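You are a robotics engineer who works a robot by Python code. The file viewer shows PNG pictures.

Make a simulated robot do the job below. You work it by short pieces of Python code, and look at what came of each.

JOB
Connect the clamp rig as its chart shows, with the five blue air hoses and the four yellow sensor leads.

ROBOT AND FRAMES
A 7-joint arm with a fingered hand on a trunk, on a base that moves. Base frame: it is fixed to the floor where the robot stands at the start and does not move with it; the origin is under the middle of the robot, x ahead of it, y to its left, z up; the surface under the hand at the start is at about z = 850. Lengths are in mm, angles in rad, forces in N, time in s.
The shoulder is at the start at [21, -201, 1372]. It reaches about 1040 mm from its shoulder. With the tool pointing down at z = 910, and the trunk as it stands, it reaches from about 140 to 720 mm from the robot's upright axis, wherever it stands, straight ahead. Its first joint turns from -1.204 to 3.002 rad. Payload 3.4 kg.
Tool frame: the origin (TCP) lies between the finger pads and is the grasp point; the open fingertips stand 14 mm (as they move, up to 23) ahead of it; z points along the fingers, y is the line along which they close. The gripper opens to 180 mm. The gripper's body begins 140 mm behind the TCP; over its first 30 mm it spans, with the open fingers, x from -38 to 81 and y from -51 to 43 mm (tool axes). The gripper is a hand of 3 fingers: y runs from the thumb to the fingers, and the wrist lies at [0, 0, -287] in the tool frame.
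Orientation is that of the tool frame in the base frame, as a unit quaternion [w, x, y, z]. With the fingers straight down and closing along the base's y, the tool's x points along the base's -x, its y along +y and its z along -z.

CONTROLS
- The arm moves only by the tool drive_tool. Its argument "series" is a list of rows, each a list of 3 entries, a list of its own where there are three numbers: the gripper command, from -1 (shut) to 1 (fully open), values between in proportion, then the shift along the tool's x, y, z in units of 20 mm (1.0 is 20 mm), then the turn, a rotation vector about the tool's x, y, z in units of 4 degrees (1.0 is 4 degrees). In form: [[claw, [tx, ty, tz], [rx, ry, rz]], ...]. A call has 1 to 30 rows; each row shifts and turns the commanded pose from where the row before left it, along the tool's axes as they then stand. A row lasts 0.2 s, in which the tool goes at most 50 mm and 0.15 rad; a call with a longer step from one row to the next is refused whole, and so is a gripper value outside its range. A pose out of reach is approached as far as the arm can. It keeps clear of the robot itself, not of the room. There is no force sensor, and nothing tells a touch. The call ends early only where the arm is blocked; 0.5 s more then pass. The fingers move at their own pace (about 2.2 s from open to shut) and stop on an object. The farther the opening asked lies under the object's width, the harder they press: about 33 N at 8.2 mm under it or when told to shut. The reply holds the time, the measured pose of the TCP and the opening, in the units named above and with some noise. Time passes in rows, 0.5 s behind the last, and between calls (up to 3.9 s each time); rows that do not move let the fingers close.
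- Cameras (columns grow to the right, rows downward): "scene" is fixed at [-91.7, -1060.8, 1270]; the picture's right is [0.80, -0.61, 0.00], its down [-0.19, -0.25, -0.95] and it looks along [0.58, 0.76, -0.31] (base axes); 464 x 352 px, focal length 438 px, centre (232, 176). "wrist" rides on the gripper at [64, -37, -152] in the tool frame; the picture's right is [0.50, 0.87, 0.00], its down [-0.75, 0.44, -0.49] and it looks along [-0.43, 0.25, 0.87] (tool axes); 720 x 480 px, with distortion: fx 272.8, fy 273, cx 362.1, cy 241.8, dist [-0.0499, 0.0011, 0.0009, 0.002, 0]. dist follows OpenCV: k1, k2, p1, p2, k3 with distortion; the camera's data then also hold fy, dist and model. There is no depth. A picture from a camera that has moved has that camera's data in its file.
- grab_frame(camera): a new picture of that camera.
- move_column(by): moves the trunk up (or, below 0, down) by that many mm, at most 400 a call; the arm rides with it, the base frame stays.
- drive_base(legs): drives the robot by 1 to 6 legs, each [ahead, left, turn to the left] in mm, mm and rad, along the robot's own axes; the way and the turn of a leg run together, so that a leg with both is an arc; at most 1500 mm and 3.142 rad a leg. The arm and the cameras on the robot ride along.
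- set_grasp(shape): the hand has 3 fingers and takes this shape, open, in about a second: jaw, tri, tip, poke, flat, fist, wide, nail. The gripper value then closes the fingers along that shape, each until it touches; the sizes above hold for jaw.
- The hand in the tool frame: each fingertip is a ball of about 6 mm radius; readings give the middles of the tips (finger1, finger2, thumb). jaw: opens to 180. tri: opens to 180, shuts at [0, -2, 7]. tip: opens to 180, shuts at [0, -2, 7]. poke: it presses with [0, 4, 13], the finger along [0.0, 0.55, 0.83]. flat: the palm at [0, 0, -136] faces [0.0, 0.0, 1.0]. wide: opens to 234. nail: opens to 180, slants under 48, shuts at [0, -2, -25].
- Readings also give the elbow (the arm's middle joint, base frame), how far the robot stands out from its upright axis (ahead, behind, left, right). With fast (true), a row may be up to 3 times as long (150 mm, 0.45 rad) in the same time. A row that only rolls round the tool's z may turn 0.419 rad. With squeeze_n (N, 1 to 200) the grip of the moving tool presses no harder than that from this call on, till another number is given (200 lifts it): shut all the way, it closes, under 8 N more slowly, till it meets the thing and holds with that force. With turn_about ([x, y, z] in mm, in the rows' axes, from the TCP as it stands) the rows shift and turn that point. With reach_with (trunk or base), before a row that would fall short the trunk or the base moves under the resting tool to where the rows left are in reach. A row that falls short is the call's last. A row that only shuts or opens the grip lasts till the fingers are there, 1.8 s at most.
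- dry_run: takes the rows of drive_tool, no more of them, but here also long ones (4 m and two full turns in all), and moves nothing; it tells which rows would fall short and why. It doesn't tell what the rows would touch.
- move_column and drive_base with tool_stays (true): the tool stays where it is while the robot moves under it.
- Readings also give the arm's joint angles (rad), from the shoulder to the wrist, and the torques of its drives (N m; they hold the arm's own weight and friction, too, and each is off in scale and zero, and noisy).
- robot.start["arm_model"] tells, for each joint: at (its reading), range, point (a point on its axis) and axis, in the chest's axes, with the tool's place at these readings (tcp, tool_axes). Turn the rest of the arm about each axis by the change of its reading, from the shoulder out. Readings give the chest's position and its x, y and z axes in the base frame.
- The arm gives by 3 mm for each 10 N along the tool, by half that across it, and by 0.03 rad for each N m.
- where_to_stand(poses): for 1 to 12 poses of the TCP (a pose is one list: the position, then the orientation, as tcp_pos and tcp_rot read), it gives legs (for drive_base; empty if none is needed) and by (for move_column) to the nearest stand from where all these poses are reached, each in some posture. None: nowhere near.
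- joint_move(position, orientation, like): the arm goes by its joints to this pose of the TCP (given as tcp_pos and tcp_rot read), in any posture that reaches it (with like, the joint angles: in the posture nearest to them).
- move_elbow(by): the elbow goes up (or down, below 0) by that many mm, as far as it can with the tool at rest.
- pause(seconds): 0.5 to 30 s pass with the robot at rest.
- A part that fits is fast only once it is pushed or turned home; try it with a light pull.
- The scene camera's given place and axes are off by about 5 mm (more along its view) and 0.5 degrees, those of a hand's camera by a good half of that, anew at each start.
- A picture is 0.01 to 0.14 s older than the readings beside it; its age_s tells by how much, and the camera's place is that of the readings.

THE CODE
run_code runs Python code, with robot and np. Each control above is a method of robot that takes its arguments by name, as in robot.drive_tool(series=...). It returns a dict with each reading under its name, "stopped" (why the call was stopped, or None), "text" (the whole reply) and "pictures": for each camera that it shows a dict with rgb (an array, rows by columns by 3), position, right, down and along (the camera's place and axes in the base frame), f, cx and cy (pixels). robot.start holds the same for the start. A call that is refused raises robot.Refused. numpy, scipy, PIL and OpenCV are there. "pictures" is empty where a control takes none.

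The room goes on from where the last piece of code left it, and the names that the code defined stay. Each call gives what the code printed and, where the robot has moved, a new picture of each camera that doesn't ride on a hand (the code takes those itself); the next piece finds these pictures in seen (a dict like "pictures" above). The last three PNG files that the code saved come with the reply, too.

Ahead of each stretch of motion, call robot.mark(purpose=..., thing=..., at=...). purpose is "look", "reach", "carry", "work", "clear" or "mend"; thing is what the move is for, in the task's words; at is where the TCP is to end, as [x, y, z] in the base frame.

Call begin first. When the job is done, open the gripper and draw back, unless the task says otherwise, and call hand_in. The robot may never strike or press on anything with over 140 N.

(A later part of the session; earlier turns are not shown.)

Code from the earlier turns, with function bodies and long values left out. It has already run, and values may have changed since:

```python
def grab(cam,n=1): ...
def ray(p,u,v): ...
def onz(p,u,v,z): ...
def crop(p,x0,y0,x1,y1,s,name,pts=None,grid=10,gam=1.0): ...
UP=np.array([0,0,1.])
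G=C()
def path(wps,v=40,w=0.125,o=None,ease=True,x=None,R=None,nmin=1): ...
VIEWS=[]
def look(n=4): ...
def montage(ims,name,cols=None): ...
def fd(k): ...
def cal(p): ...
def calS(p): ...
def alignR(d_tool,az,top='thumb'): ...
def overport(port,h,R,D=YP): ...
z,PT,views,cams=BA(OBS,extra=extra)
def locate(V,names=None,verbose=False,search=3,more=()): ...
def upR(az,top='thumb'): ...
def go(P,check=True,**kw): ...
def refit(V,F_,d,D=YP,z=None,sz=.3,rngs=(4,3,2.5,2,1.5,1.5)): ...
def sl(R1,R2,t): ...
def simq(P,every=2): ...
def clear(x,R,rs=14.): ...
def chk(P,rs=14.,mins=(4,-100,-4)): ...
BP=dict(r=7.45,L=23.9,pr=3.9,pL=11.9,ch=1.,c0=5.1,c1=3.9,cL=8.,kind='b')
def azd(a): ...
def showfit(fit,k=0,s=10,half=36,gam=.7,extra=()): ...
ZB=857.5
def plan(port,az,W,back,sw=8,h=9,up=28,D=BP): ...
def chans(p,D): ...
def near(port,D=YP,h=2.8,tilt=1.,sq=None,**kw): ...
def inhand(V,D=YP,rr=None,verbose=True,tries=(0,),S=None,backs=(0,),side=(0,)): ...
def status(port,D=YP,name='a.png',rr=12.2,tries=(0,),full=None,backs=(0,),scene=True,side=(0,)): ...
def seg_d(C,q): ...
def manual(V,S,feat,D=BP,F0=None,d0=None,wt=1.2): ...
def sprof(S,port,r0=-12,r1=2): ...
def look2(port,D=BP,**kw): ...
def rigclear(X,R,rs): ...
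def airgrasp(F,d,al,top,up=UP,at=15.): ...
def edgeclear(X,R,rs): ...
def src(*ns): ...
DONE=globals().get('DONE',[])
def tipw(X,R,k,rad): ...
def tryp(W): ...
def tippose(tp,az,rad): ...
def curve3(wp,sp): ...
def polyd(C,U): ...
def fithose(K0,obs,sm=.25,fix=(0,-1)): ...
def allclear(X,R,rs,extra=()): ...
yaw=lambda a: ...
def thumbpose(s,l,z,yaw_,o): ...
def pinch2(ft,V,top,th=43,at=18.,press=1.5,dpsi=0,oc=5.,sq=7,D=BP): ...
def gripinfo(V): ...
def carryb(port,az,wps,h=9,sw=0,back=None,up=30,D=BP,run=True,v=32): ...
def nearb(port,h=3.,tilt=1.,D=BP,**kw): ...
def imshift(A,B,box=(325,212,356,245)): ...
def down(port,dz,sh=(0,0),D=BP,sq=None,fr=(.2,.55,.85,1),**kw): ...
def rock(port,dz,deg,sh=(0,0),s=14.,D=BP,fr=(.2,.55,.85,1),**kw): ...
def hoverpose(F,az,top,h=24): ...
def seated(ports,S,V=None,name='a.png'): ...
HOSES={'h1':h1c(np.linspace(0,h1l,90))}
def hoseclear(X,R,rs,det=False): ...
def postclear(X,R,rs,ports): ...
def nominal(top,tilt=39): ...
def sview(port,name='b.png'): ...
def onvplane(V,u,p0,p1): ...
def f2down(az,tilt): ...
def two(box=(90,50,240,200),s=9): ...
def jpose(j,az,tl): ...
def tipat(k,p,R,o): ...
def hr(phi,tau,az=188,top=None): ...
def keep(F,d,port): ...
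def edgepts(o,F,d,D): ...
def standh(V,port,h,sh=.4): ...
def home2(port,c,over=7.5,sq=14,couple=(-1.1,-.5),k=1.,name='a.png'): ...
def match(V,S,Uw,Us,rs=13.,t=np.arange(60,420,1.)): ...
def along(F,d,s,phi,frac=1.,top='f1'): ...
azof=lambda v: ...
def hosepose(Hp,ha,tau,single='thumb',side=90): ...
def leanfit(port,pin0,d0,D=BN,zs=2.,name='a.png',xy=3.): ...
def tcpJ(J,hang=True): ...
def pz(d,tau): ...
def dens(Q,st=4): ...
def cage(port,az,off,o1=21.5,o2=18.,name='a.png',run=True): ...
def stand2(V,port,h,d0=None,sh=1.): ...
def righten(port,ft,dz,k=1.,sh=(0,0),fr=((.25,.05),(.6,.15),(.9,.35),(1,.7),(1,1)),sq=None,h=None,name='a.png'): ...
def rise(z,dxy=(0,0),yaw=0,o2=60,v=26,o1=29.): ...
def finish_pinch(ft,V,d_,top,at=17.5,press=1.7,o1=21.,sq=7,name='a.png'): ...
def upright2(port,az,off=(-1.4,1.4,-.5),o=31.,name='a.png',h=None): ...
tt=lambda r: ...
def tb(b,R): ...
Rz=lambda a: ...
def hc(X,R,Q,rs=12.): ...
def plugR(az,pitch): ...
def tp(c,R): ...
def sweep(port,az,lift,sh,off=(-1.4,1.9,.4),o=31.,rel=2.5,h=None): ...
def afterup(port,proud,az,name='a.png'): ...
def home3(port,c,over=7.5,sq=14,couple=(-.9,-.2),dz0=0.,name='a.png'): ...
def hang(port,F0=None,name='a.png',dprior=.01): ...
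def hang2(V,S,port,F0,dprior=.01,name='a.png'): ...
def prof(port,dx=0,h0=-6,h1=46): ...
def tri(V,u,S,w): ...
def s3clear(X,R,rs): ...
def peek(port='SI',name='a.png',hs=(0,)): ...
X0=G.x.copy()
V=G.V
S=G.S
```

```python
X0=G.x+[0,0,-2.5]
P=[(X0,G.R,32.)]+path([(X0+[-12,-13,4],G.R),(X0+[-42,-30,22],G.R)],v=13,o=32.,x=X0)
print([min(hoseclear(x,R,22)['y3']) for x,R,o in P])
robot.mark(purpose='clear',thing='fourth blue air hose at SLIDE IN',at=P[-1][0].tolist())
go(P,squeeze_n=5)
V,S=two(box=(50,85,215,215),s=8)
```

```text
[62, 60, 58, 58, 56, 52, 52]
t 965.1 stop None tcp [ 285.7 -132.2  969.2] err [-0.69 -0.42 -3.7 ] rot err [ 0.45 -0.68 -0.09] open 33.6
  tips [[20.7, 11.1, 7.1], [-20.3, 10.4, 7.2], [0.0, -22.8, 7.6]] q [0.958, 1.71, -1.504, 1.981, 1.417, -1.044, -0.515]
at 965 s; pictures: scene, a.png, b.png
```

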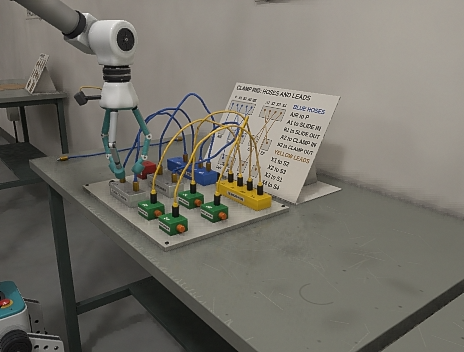

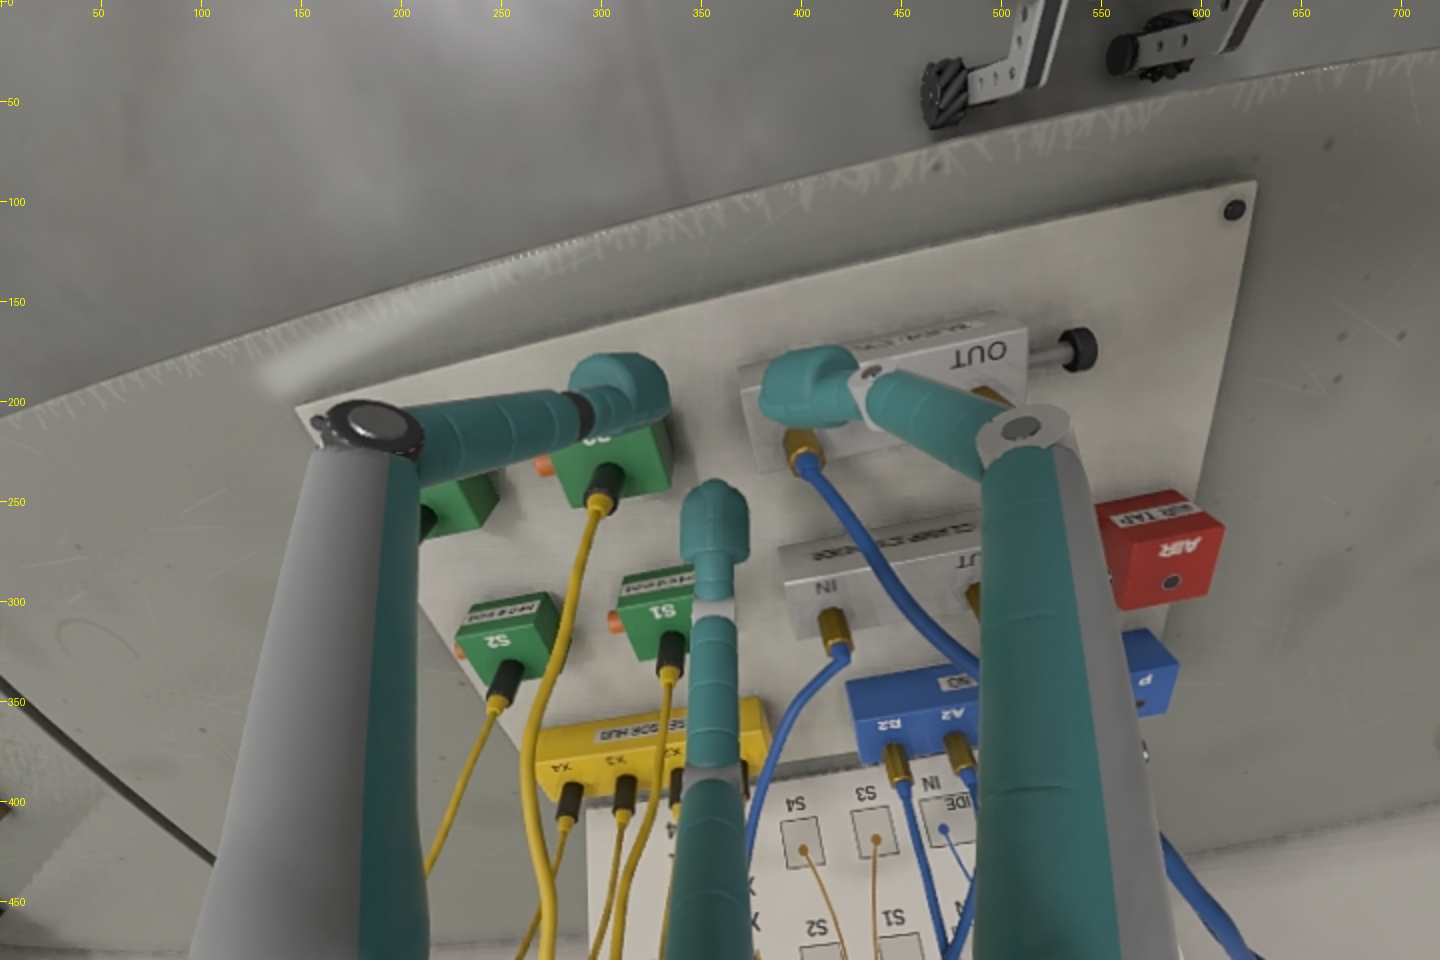

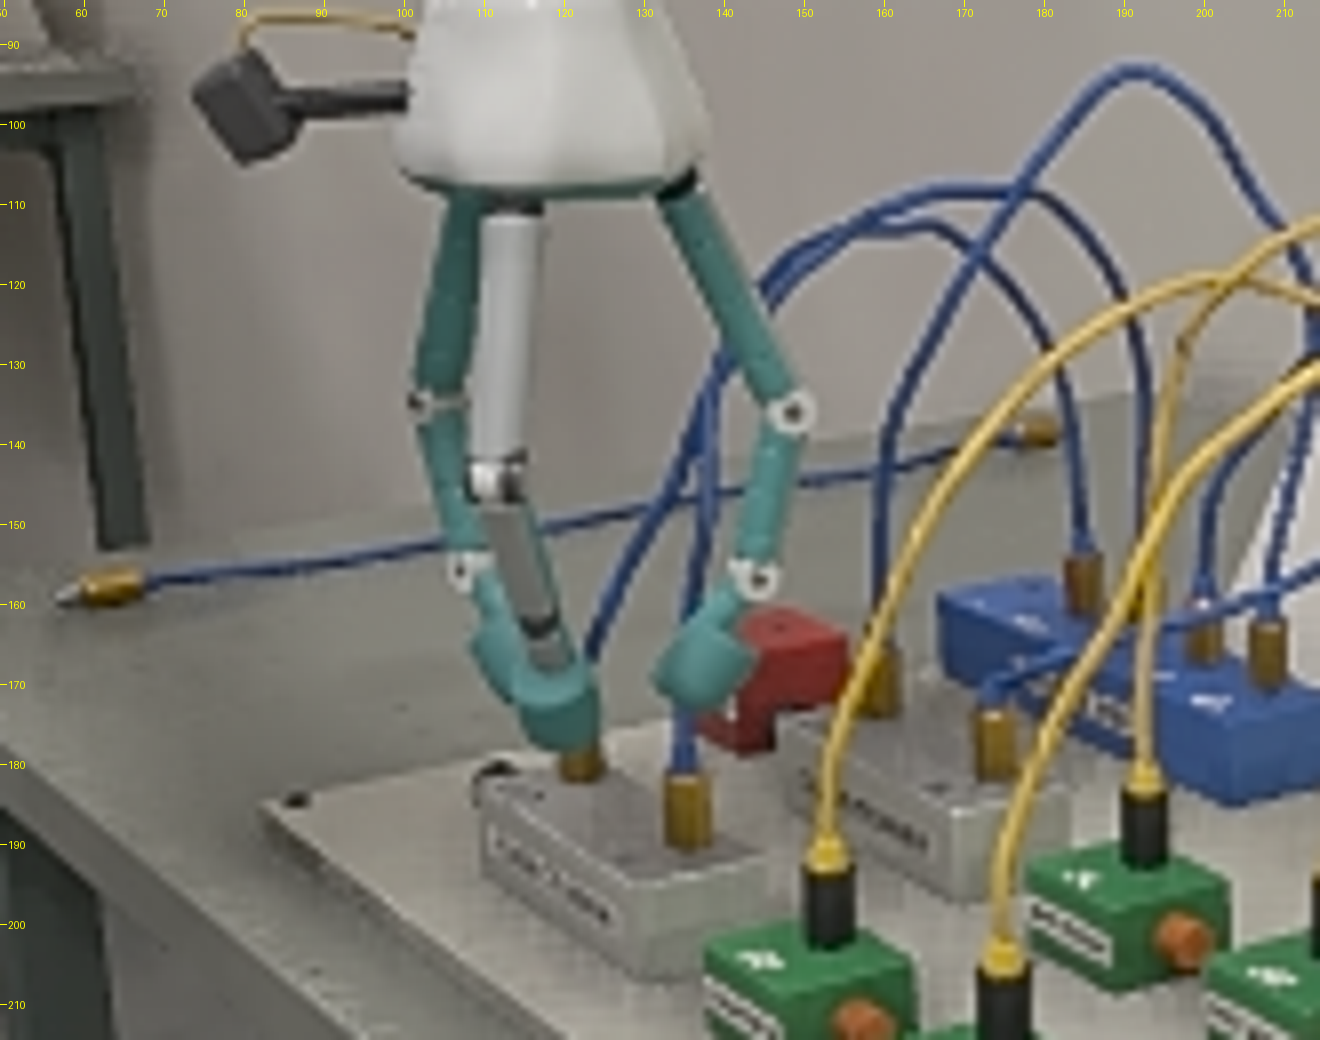

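```python
HOSES['h3']=dens([(322,-21,929),(332,-26,959),(343,-30,989),(359,-28,1017),(377,-27,1043),(401,-28,1065),(430,-28,1076),(462,-24,1078),(492,-15,1072),(518,-2,1058),(539,-1,1035),(551,-1,1005),(557,5,974),(558,9,931)])
HOSES['h4']=dens([(324,-101,929),(335,-88,965),(350,-70,1000),(372,-45,1035),(405,-15,1060),(450,20,1060),(500,45,1030),(545,55,980),(557,49,929)])
Xh,Rh=hoverpose(np.array([292,445,ZB]),182,'thumb');print(Xh)
R0=G.R.copy()
P=path([(np.array([258,-112,995.]),sl(R0,Rh,.06)),(np.array([243,-20,1010.]),sl(R0,Rh,.2)),(np.array([258,160,995.]),sl(R0,Rh,.62)),(np.array([292,345,940.]),sl(R0,Rh,.95)),(Xh+[0,-6,14],Rh),(Xh,Rh)],v=40,w=.13,o=[32,32,31,30,29,29])
for x,R,o in P:print(x.round(),{k:min(v) for k,v in hoseclear(x,R,22).items()})
print(chk(P,22));simq(P,3)
```

```text
[310.46 445.64 889.76]
[ 270. -124.  985.] {'h1': 134, 'h2': 155, 'h3': 90, 'y3': 65, 'h4': 50}
[ 253.  -99. 1000.] {'h1': 152, 'h2': 154, 'h3': 86, 'y3': 95, 'h4': 53}
[ 246.  -59. 1007.] {'h1': 163, 'h2': 143, 'h3': 65, 'y3': 133, 'h4': 52}
[ 243.  -17. 1010.] {'h1': 176, 'h2': 135, 'h3': 53, 'y3': 171, 'h4': 60}
[ 244.   22. 1009.] {'h1': 189, 'h2': 131, 'h3': 59, 'y3': 204, 'h4': 68}
[ 247.   61. 1006.] {'h1': 206, 'h2': 135, 'h3': 75, 'y3': 237, 'h4': 85}
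[ 251.  101. 1002.] {'h1': 226, 'h2': 147, 'h3': 100, 'y3': 271, 'h4': 108}
[256. 140. 998.] {'h1': 248, 'h2': 165, 'h3': 131, 'y3': 304, 'h4': 132}
[260. 178. 992.] {'h1': 271, 'h2': 189, 'h3': 163, 'y3': 337, 'h4': 157}
[266. 216. 984.] {'h1': 296, 'h2': 214, 'h3': 197, 'y3': 370, 'h4': 184}
[273. 253. 972.] {'h1': 318, 'h2': 241, 'h3': 231, 'y3': 402, 'h4': 207}
[281. 290. 960.] {'h1': 337, 'h2': 269, 'h3': 265, 'y3': 434, 'h4': 231}
[288. 327. 946.] {'h1': 359, 'h2': 298, 'h3': 297, 'y3': 466, 'h4': 256}
[296. 364. 934.] {'h1': 385, 'h2': 331, 'h3': 331, 'y3': 501, 'h4': 285}
[305. 405. 923.] {'h1': 416, 'h2': 368, 'h3': 367, 'y3': 541, 'h4': 320}
[310. 437. 906.] {'h1': 442, 'h2': 397, 'h3': 396, 'y3': 572, 'h4': 348}
[310. 446. 890.] {'h1': 450, 'h2': 406, 'h3': 404, 'y3': 580, 'h4': 354}
rows 17 min clearance chart/rig/table [315.17  74.42  20.04] [12  0 16]
every row is in reach
True
0 [ 0.96  1.74 -1.49  2.02  1.42 -1.1  -0.48] 0.0 0.0 [ -43. -128. 1450.] [ 280. -120. 1273.]
3 [ 0.97  1.67 -1.43  2.29  1.36 -1.36 -0.02] 0.0 0.0 [ -21. -129. 1437.] [ 292.    0. 1292.]
6 [ 1.02  1.31 -1.42  2.27  1.49 -1.67  0.51] 0.0 0.0 [  95. -106. 1365.] [ 362.  129. 1266.]
9 [ 1.08  0.95 -1.49  2.07  1.67 -1.76  0.88] 0.0 0.0 [ 202.  -37. 1315.] [ 426.  241. 1221.]
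12 [ 1.09  0.62 -1.56  1.73  1.8  -1.74  1.05] 0.0 0.0 [ 276.   63. 1277.] [ 485.  341. 1155.]
15 [ 1.08  0.29 -1.61  1.36  1.85 -1.71  1.06] 0.0 0.0 [ 312.  179. 1250.] [ 520.  445. 1103.]
16 [ 1.06  0.25 -1.63  1.3   1.85 -1.69  1.03] 0.0 0.0 [ 312.  194. 1243.] [ 520.  453. 1086.]
at 965 s; pictures: scene
```

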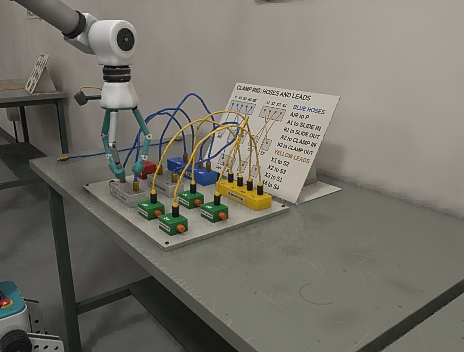

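```python
G.thing='fifth blue air hose'
robot.mark(purpose='reach',thing='plug of the fifth blue air hose',at=(Xh-UP*24).tolist())
go(P)
V=locate(cal(look(8)));G.V=V
f=refit(V,np.array([292,445,ZB]),azd(182),BP,ZB,sz=.05,rngs=(6,4,3,2.5,2,1.5,1.5));G.f5=f
showfit(f,s=9,half=45).save('b.png');crop(V,0,0,720,480,2,'a.png',grid=50,gam=.8)
```

```text
t 969.2 stop None tcp [311.3 445.9 891.7] err [0.84 0.26 1.94] rot err [ 0.62 -0.68  0.21] open 28.0
  tips [[17.6, 9.5, 6.8], [-18.2, 9.5, 7.2], [0.2, -20.8, 6.6]] q [1.002, 0.267, -1.529, 1.332, 1.761, -1.74, 1.058]
locate [] rms px 0.00 tool-cmd [-0.04 -1.16  2.5 ] [ 0.51 -0.64  0.1 ]
F [292.92 440.36 857.49] az -178.1 dz -0.02 sd [0.13 0.11 0.05 0.   0.01] rms 0.39 [90]
at 969 s; pictures: scene, b.png, a.png
```

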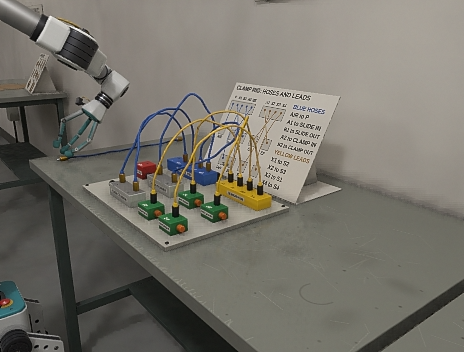

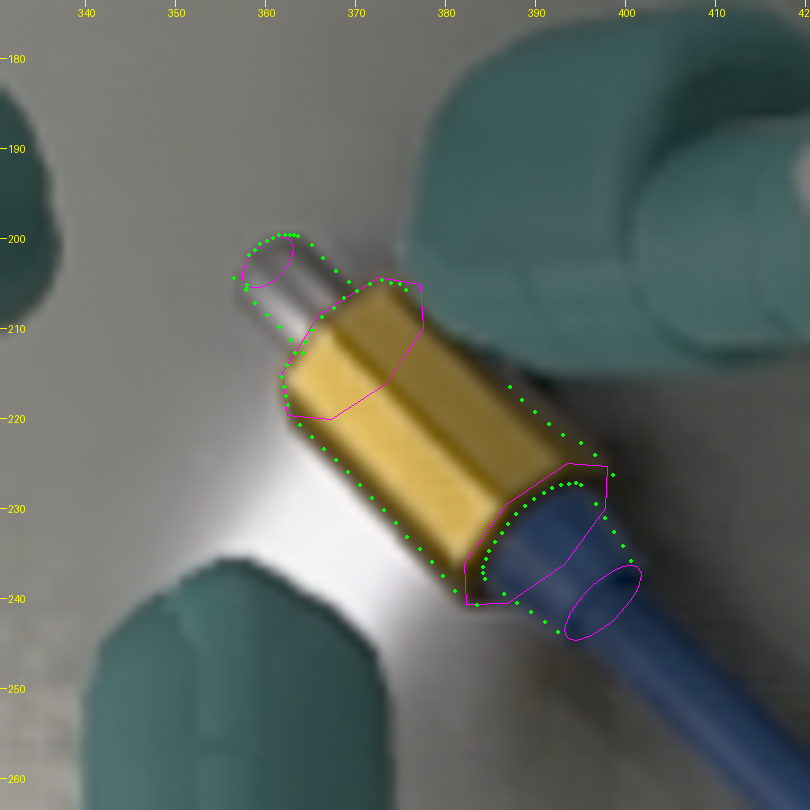

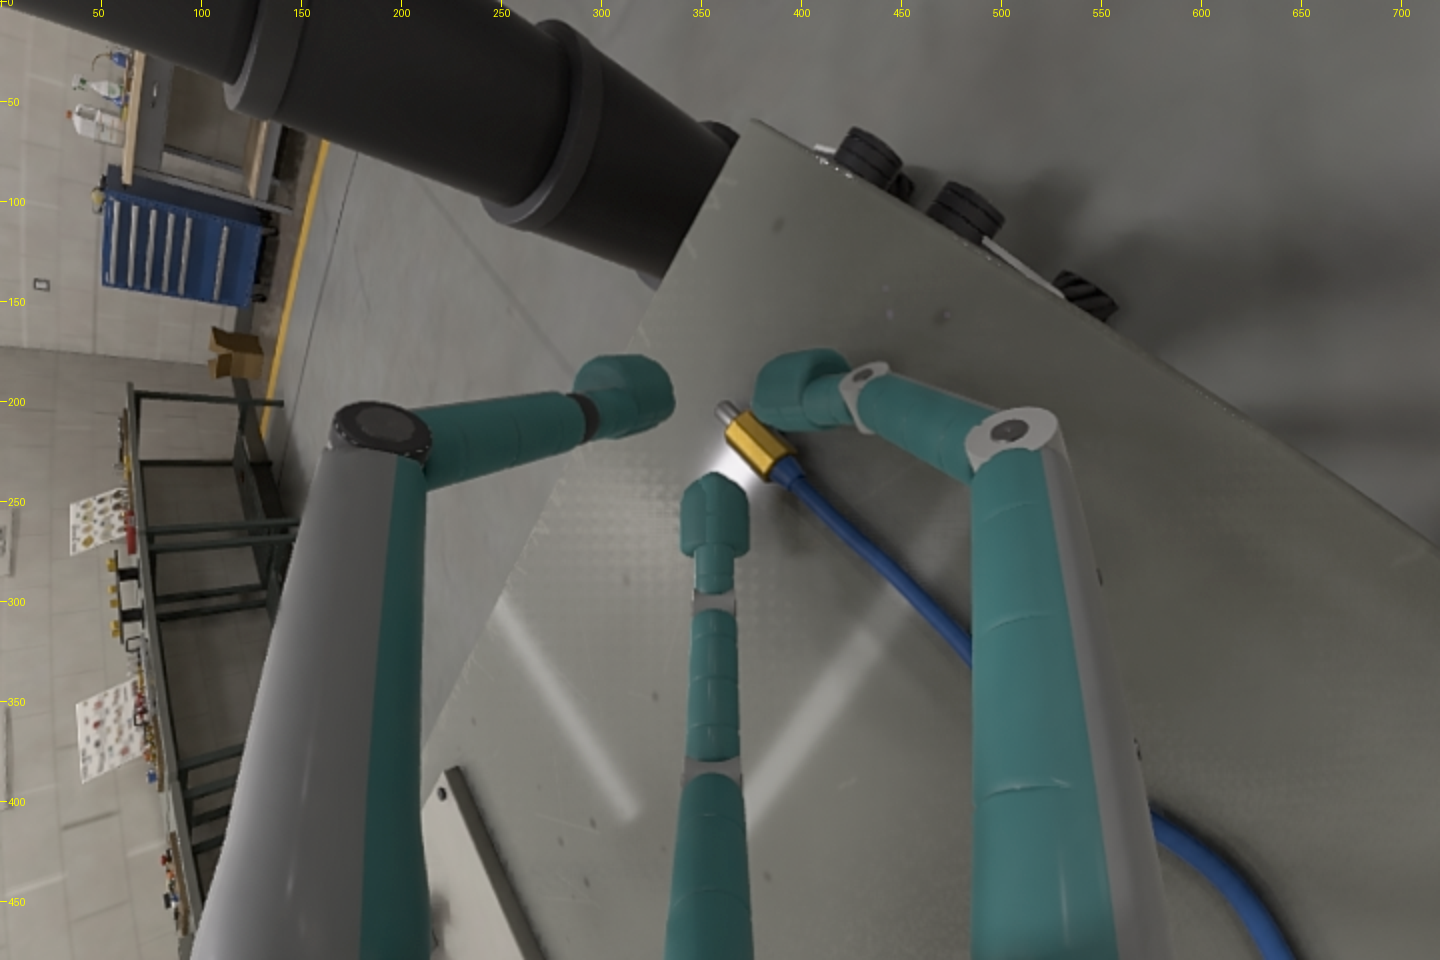

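```python
V=pinch2(G.f5,V,'thumb',at=20.5,press=1.9)
print(np.linalg.norm(V['tips'][0]-V['tips'][1]))
showfit(G.ft,s=10,half=45).save('a.png')
Vr=locate(cal([v for v in VIEWS if np.linalg.norm(v['cmd'][0]-[286.4,-131.8,972.9])<3][-1]))
S=calS(grab('scene',32));G.S=S
crop(S,110,85,215,195,11,'b.png',grid=10,gam=.8)
```

```text
t 971.5 stop None tcp [315.1 442.7 863.7] err [1.19 0.49 0.85] rot err [ 0.62 -0.68  0.33] open 16.4
  tips [[11.7, 3.7, 6.3], [-11.4, 3.5, 6.1], [-0.5, -11.4, 5.1]] q [0.974, 0.232, -1.539, 1.236, 1.73, -1.726, 0.991]
locate [] rms px 0.00 tool-cmd [0.9  1.74 2.77] [ 0.63 -0.64  0.28]
F [ -0.24 -12.06  21.78] d [ 0.04 -0.8   0.6 ] tilt 53.4 rms 0.36 [38] [-21.33 -22.32 -10.5 ] [13.24 10.7  12.98]
tip radii [12.3 11.9 11.4] plug at tip plane: along top -7.8 side -1.3
23.101731536835068
locate ['AIR'] rms px 0.04 tool-cmd [-1.31 -0.37 -2.84] [ 0.6  -0.73  0.1 ]
at 972 s; pictures: scene, a.png, b.png
```

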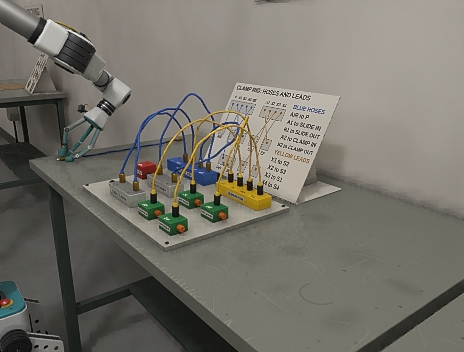

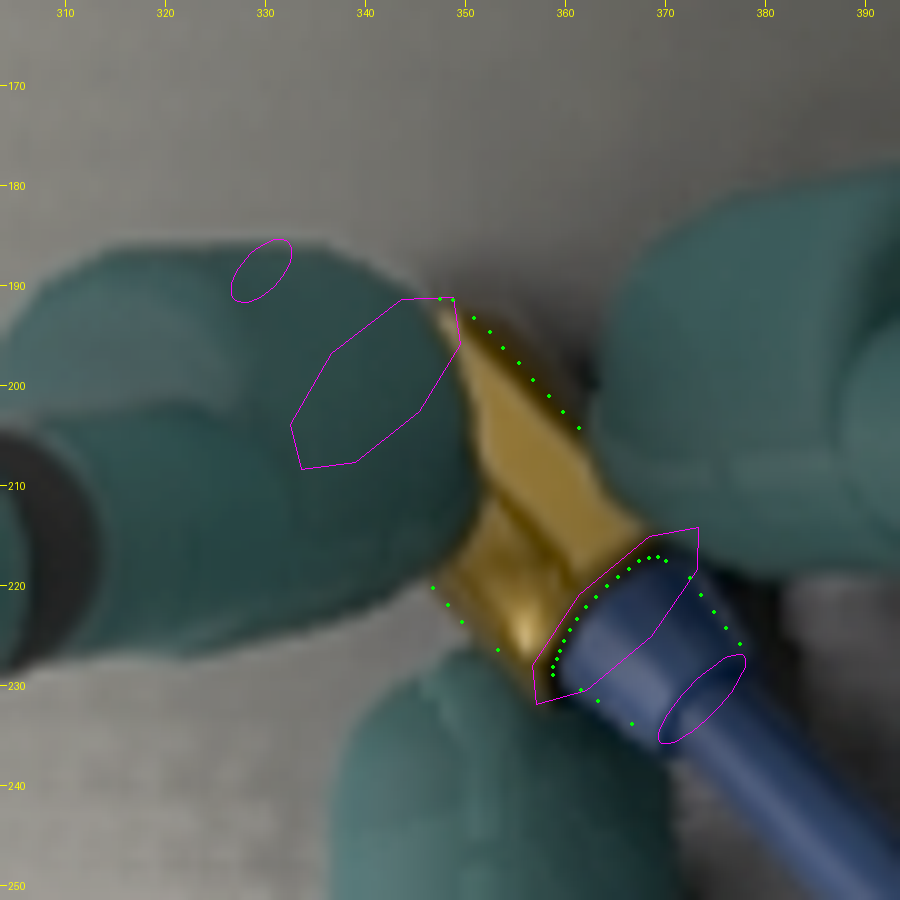

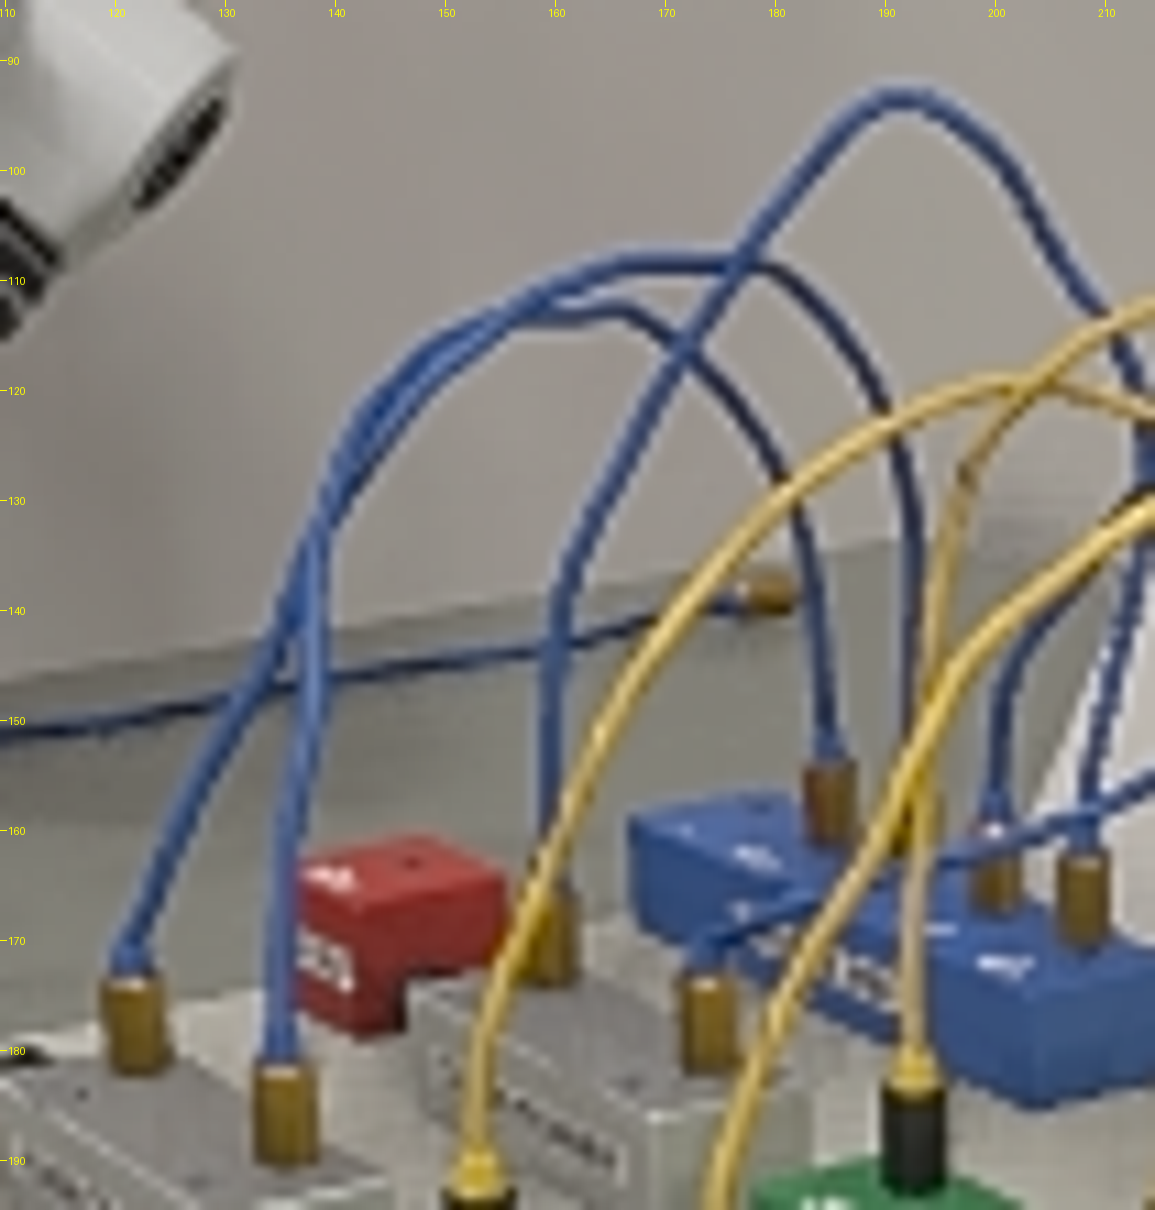

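```python
L=[(i,v) for i,v in enumerate(VIEWS) if v['cmd'][0][2]<868 and v['cmd'][0][0]<360 and v['cmd'][0][1]>-50 and np.linalg.norm(v['tips'][:,:2],axis=1).max()<15 and np.linalg.norm(v['tips'][:,:2],axis=1).min()>8.5]
ims=[]
for i,v in L[-6:]:
    print(i,v['cmd'][0].round(1),v['meas'][0],v['tips'].tolist(),round(np.linalg.norm(v['tips'][0]-v['tips'][1]),1));ims.append(crop(v,315,175,395,255,6,None,grid=20,gam=.7))
montage(ims,'a.png',3)
```

```text
129 [174.7  16.6 702.5] [176.   18.4 698.4] [[12.9, 6.6, 7.6], [-10.6, 5.0, 5.9], [-0.7, -9.9, 6.0]] 23.6
130 [174.7  16.6 702.5] [176.   18.4 698.4] [[12.9, 6.6, 7.6], [-10.6, 5.0, 5.9], [-0.7, -9.9, 6.0]] 23.6
334 [298.2 275.4 867.9] [295.5 275.6 866.8] [[12.0, 4.9, 5.8], [-11.2, 3.2, 5.5], [-0.6, -9.2, 5.0]] 23.3
372 [311.3 378.5 864.5] [310.6 379.8 865.1] [[12.1, 4.3, 6.5], [-10.9, 4.3, 7.3], [-0.2, -10.4, 6.1]] 23.0
377 [314.5 244.4 864.5] [313.8 244.3 863.9] [[11.4, 4.5, 5.7], [-12.3, 3.8, 6.8], [-0.5, -10.3, 5.9]] 23.7
506 [313.9 442.2 862.8] [315.1 442.7 863.7] [[11.7, 3.7, 6.3], [-11.4, 3.5, 6.1], [-0.5, -11.4, 5.1]] 23.1
at 972 s; pictures: a.png
```

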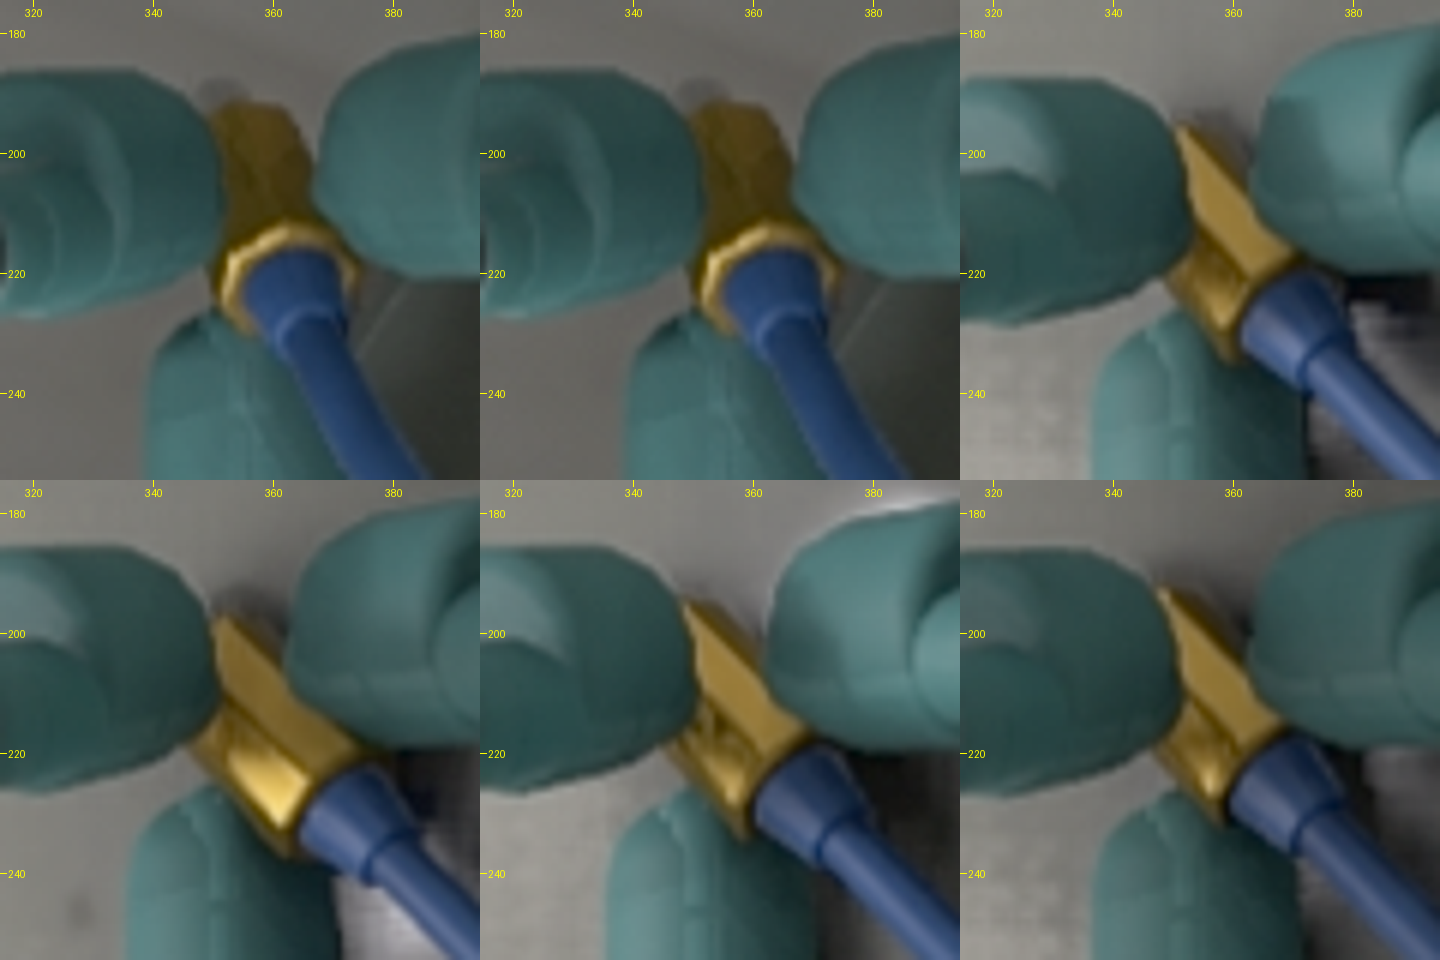

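```python
Us=[(135,178),(136.5,160),(138,145),(138.5,133),(142,122),(149,115),(157,113),(165,112.5),(172,117),(178,124),(182,133),(184.5,150)]
match(Vr,S,[(405,235),(425,265),(450,295),(487,335),(583,418),(600,447),(622,478)],Us,22.,np.arange(60,520,1.))
for u in [(149,115),(157,113),(165,112.5),(172,117),(178,124),(182,133),(184,145)]:
    d=ray(S,*u);p=np.array(S['position']);print(u,[(p+d*(y-p[1])/d[1]).round().tolist() for y in(20,50)])
```

```text
(405, 235) [([324.0, -101.0, 928.0], 43.0)]
(425, 265) [([333.0, -93.0, 960.0], 41.5)]
(450, 295) [([343.0, -82.0, 984.0], 51.3)]
(487, 335) [([354.0, -68.0, 1011.0], 66.6)]
(583, 418) [([385.0, -31.0, 1049.0], 110.4), ([552.0, 53.0, 978.0], 283.2)]
(600, 447) [([400.0, -24.0, 1058.0], 123.4), ([534.0, 43.0, 1012.0], 257.5)]
(622, 478) [([437.0, -4.0, 1063.0], 159.0), ([495.0, 25.0, 1048.0], 216.7)]
(149, 115) [[431.0, 20.0, 1056.0], [445.0, 50.0, 1050.0]]
(157, 113) [[455.0, 20.0, 1059.0], [471.0, 50.0, 1053.0]]
(165, 112.5) [[480.0, 20.0, 1058.0], [496.0, 50.0, 1052.0]]
(172, 117) [[502.0, 20.0, 1043.0], [518.0, 50.0, 1036.0]]
(178, 124) [[520.0, 20.0, 1021.0], [537.0, 50.0, 1014.0]]
(182, 133) [[532.0, 20.0, 993.0], [550.0, 50.0, 985.0]]
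(184, 145) [[537.0, 20.0, 956.0], [555.0, 50.0, 947.0]]
at 972 s; pictures: none, as the robot has not moved
```

```python
HOSES['h4']=dens([(324,-101,929),(333,-93,960),(343,-82,984),(354,-68,1011),(385,-31,1049),(400,-22,1058),(437,-4,1063),(475,15,1058),(505,29,1041),(534,43,1012),(550,51,980),(557,49,929)])
bt=G.F-G.d*31.7
for az in(135,145,155,165):
    Ri=alignR(G.d,az,'thumb');Xi=overport(PT['P'],-4,Ri,BP)
    print(az,hoseclear(Xi,Ri,12)['h4'],postclear(Xi,Ri,12,['A1']),rigclear(Xi,Ri,12))
for az in(190,198,206,214):
    Ru=upR(az,'thumb');Xu=PT['P']+UP*31;print(az,hoseclear(Xu,Ru,19)['h4'],postclear(Xu,Ru,19,['A1']),np.round(clear(Xu,Ru,19)))
Ws=[((352,410,900),plugR(184,6)),((392,320,955),plugR(186,24)),((445,225,992),plugR(180,52)),((510,140,996),plugR(165,80))]
W=[(tb(b,R),R) for b,R in Ws]
carryb('P',155,W,h=10,back=(.3,0),up=14,run=False,v=28)
for x,R,o in G.P[2::2]:print((x+R@bt).round(),round(np.linalg.norm(x+R@bt-[753,462,857])),min(hoseclear(x,R,12)['h4']),(R@G.d).round(2))
simq(G.P,4)
```

```text
135 [40, 27, 44, 126, 191] [23] [114.6   7.8 194.1  39.   46.1]
145 [41, 24, 43, 115, 187] [21] [112.2   6.9 188.4  39.   33.9]
155 [42, 21, 42, 101, 181] [20] [111.    7.  181.5  39.   21.9]
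165 [43, 16, 41, 85, 172] [19] [109.9   7.5 161.6  39.   12.5]
190 [50, 16, 34, 48, 103] [13] [85. 17. 64.]
198 [51, 20, 28, 48, 98] [16] [81. 17. 64.]
206 [51, 24, 21, 45, 93] [19] [78. 17. 64.]
214 [51, 28, 14, 43, 86] [20] [75. 17. 64.]
rows 22 min clearance chart/rig/table [101.72  22.95   0.05] [21 21  0]
every row is in reach
[327. 441. 872.] 427 355 [-0.98  0.01  0.18]
[343. 423. 889.] 413 355 [-1.   -0.04 -0.  ]
[363. 388. 916.] 401 319 [-0.98 -0.08 -0.19]
[383. 340. 945.] 399 273 [-0.93 -0.09 -0.34]
[406. 293. 968.] 402 226 [-0.85 -0.07 -0.53]
[433. 245. 988.] 409 180 [-0.7  -0.02 -0.72]
[461. 202. 994.] 414 139 [-0.51  0.02 -0.86]
[491. 163. 995.] 421 99 [-0.3   0.05 -0.95]
[526. 123. 993.] 430 54 [-0.12  0.04 -0.99]
[556.  90. 965.] 435 17 [ 0.  0. -1.]
0 [ 0.98  0.23 -1.55  1.22  1.75 -1.73  0.98] 0.0 0.0 [ 299.  206. 1223.] [ 525.  449. 1063.]
4 [ 1.1   0.35 -1.63  1.5   1.69 -1.65  1.11] 0.0 0.0 [ 312.  162. 1262.] [ 504.  447. 1130.]
8 [ 1.23  0.66 -1.68  1.96  1.44 -1.54  1.22] 0.0 0.0 [ 286.   54. 1321.] [ 450.  370. 1226.]
12 [ 1.21  1.01 -1.72  2.27  0.95 -1.39  1.34] 0.0 0.0 [ 198.  -46. 1349.] [ 373.  268. 1272.]
16 [ 1.01  1.15 -1.75  2.24  0.27 -1.28  1.67] 0.0 0.0 [ 139.  -75. 1330.] [ 321.  222. 1223.]
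20 [ 0.86  1.02 -1.72  1.9  -0.09 -1.31  2.01] 0.0 0.0 [ 152.  -49. 1282.] [ 349.  212. 1127.]
21 [ 0.84  1.01 -1.72  1.87 -0.11 -1.29  2.02] 0.0 0.0 [ 153.  -45. 1275.] [ 349.  212. 1113.]
at 972 s; pictures: scene
```

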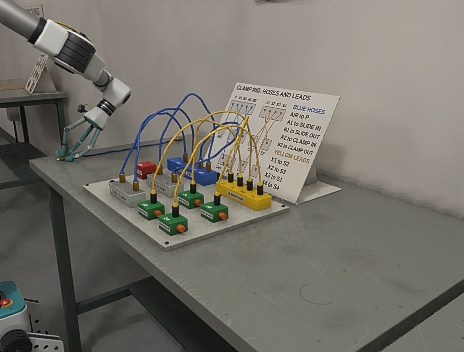

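```python
Ws=[((352,410,900),plugR(185,6)),((392,320,958),plugR(191,22)),((448,222,1003),plugR(190,48)),((518,130,1018),plugR(174,78))]
W=[(tb(b,R),R) for b,R in Ws]
carryb('P',160,W,h=10,back=(.3,0),up=18,run=False,v=26)
print([min(hoseclear(x,R,12)['h4']) for x,R,o in G.P]);simq(G.P,5)
carryb('P',160,W,h=10,back=(.3,0),up=18,v=26)
crop(G.S,130,80,240,180,10,'c.png',grid=10,gam=.8)
```

```text
rows 24 min clearance chart/rig/table [102.67  22.39   0.05] [23 23  0]
every row is in reach
[353, 354, 355, 356, 356, 342, 324, 304, 283, 262, 241, 220, 199, 178, 157, 137, 115, 93, 73, 55, 35, 17, 15, 17]
0 [ 0.98  0.23 -1.55  1.22  1.75 -1.73  0.98] 0.0 0.0 [ 299.  206. 1223.] [ 525.  449. 1063.]
5 [ 1.14  0.4  -1.66  1.64  1.61 -1.62  1.16] 0.0 0.0 [ 312.  142. 1277.] [ 485.  444. 1157.]
10 [ 1.27  0.75 -1.71  2.05  1.37 -1.52  1.14] 0.0 0.0 [ 270.   23. 1341.] [ 437.  339. 1251.]
15 [ 1.2   1.15 -1.72  2.29  0.81 -1.27  1.2 ] 0.0 0.0 [ 155.  -75. 1363.] [ 361.  217. 1279.]
20 [ 0.93  1.2  -1.7   2.11  0.04 -1.13  1.74] 0.0 0.0 [ 116.  -85. 1330.] [ 330.  177. 1197.]
23 [ 0.8   1.05 -1.69  1.87 -0.16 -1.19  1.98] 0.0 0.0 [ 137.  -56. 1280.] [ 339.  193. 1113.]
rows 24 min clearance chart/rig/table [102.67  22.39   0.05] [23 23  0]
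every row is in reach
t 976.9 stop None tcp [546.5  95.3 942.8] err [-1.08  0.58  1.05] rot err [ 0.33 -0.37  0.17] open 14.5
  tips [[10.6, 6.5, 7.3], [-10.8, 6.8, 7.2], [0.2, -10.1, 5.4]] q [0.744, 1.044, -1.618, 1.895, -0.176, -1.218, 1.944]
locate ['P'] rms px 0.04 tool-cmd [-0.67  1.24  1.73] [ 0.46 -0.3   0.1 ]
F [-0.63 -7.39 22.01] d [-0.04 -0.68  0.73] tilt 42.8 rms 0.27 [31, 50] [-20.67 -20.08 -10.38] [10.4  11.   13.27]
pin-port [ 3.78 -1.71 15.61] (wrist only [ 0.96  0.54 12.86] ) dir [ 0.14 -0.14 -0.98]
tip radii [12.4 12.8 10.1] plug at tip plane: along top -6.5 side 0.2
at 978 s; pictures: scene, a.png, b.png, c.png
```

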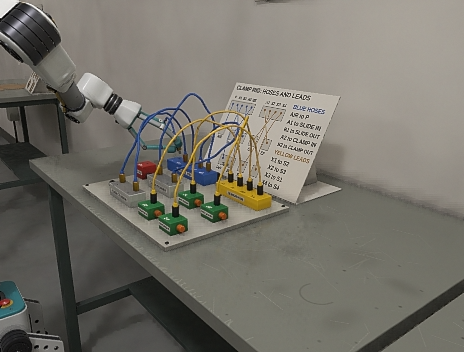

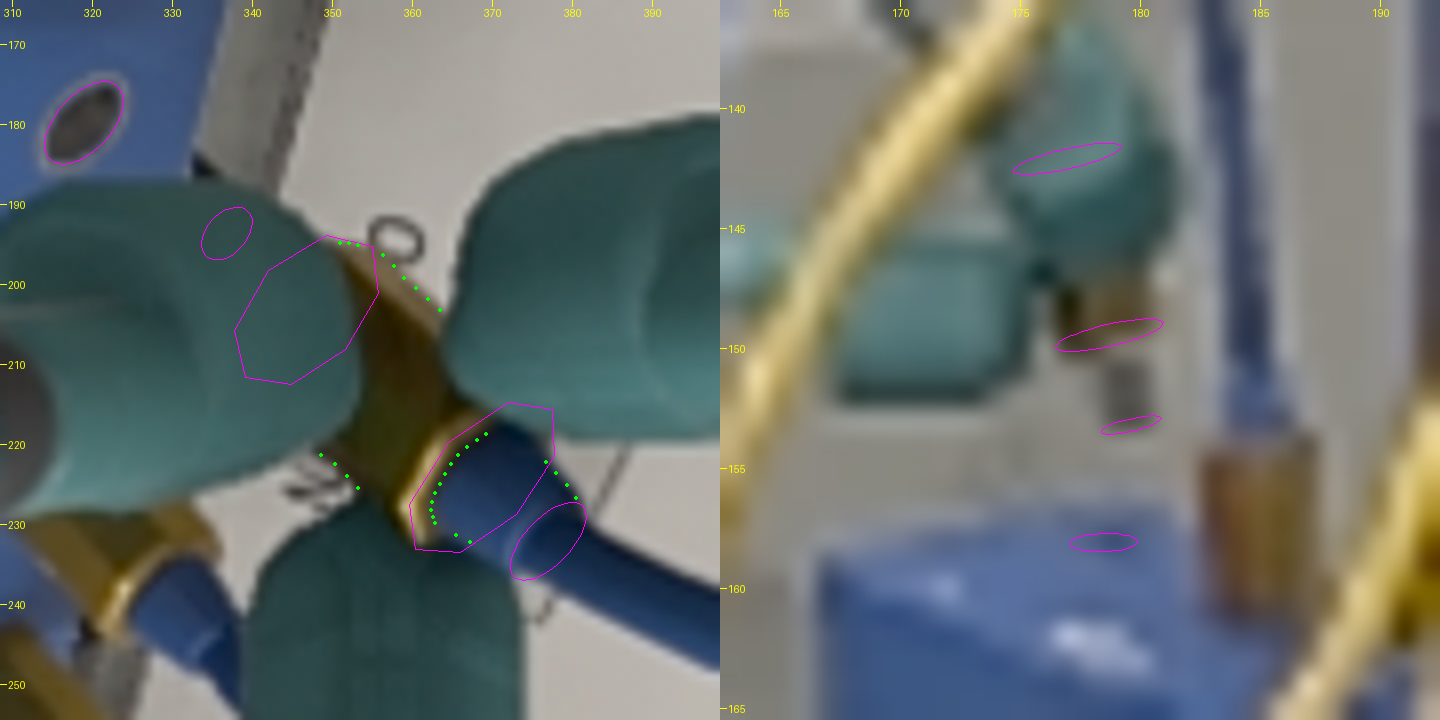

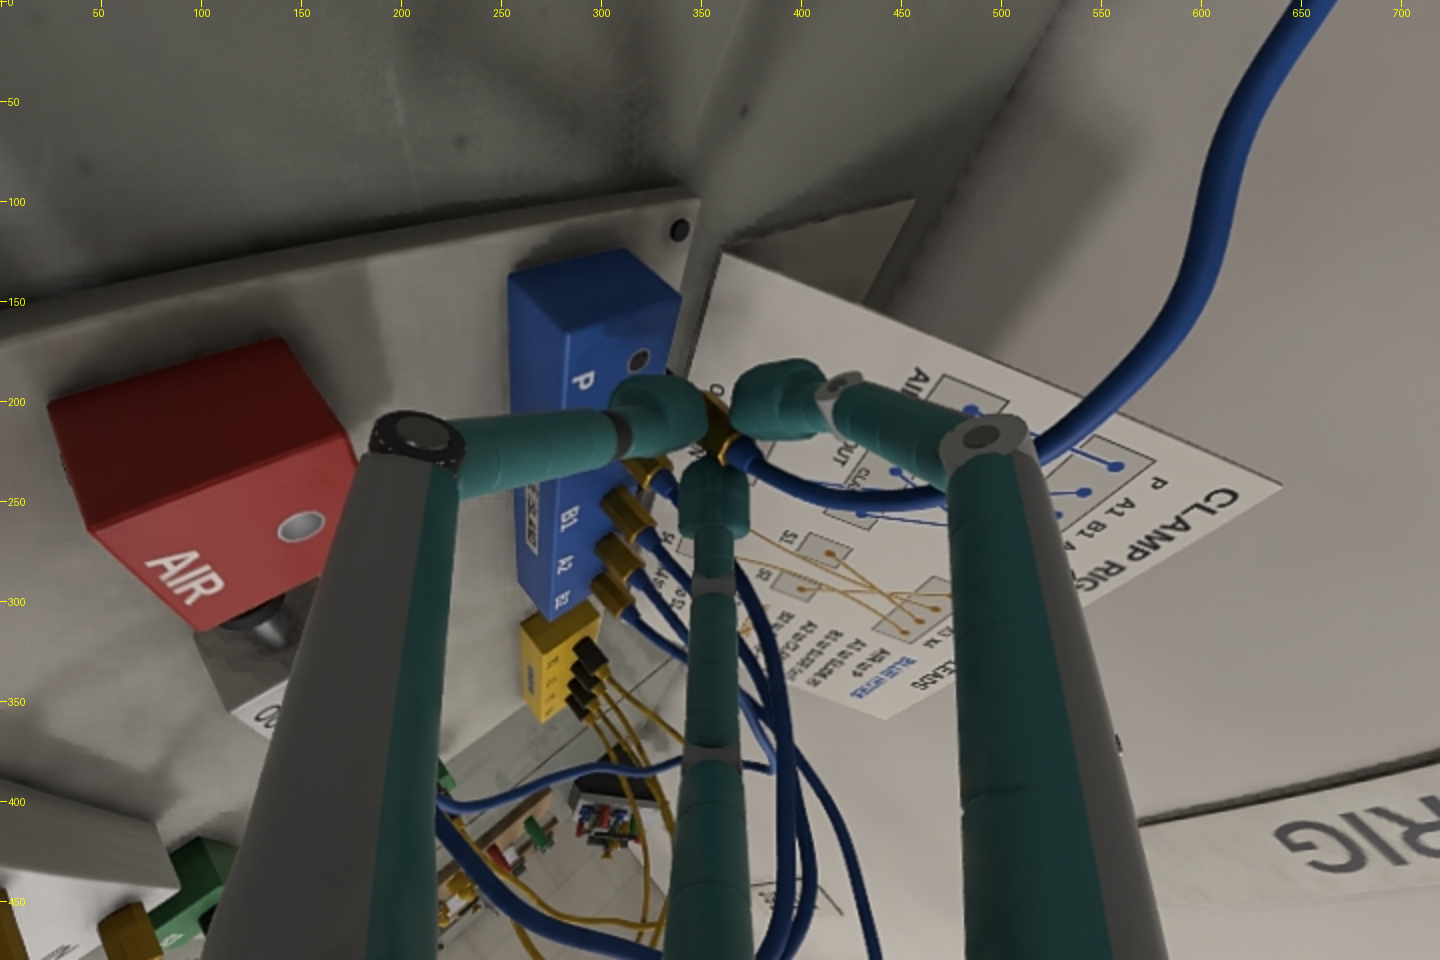

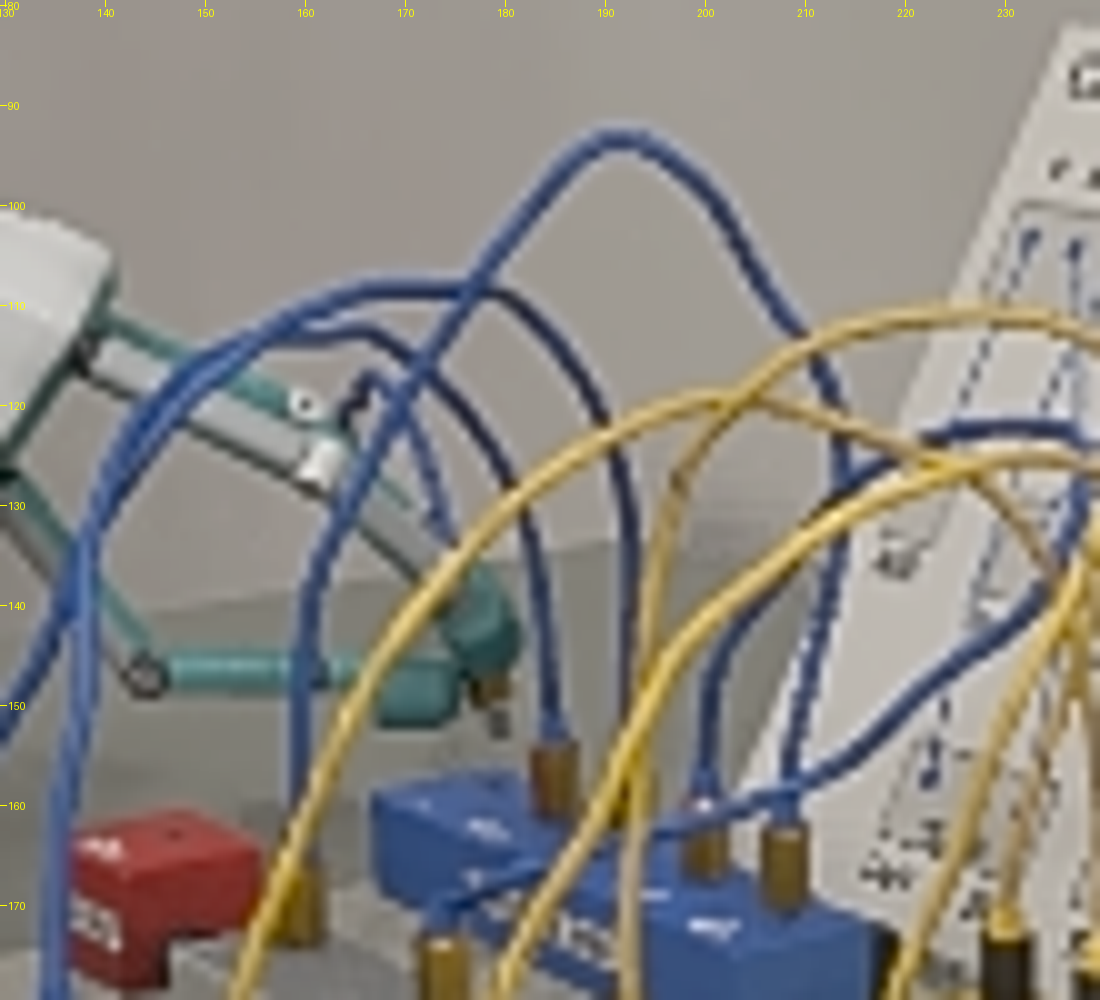

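```python
nearb('P',3.5,.9,side=(0,-5,5));sview('P')
```

```text
t 978.8 stop None tcp [544.9  93.7 933.4] err [-2.94  1.37  1.54] rot err [ 0.44 -0.48 -0.05] open 14.7
  tips [[12.5, 5.2, 6.6], [-11.2, 6.1, 6.0], [-0.5, -8.8, 6.2]] q [0.785, 1.089, -1.581, 1.92, 0.045, -1.094, 1.868]
locate [] rms px 0.00 tool-cmd [-3.92  0.74  3.74] [ 0.35 -0.47 -0.03]
F [-1.35 -7.58 23.59] d [-0.06 -0.68  0.73] tilt 43.3 rms 0.21 [31, 34] [-21.87 -21.59 -11.86] [12.86 11.27 12.8 ]
pin-port [-2.72 -1.72  4.26] (wrist only [-3.78 -0.73  3.42] ) dir [ 0.   -0.03 -1.  ]
tip radii [13.5 12.8  8.8] plug at tip plane: along top -8.0 side -0.1
at 979 s; pictures: scene, a.png, b.png
```

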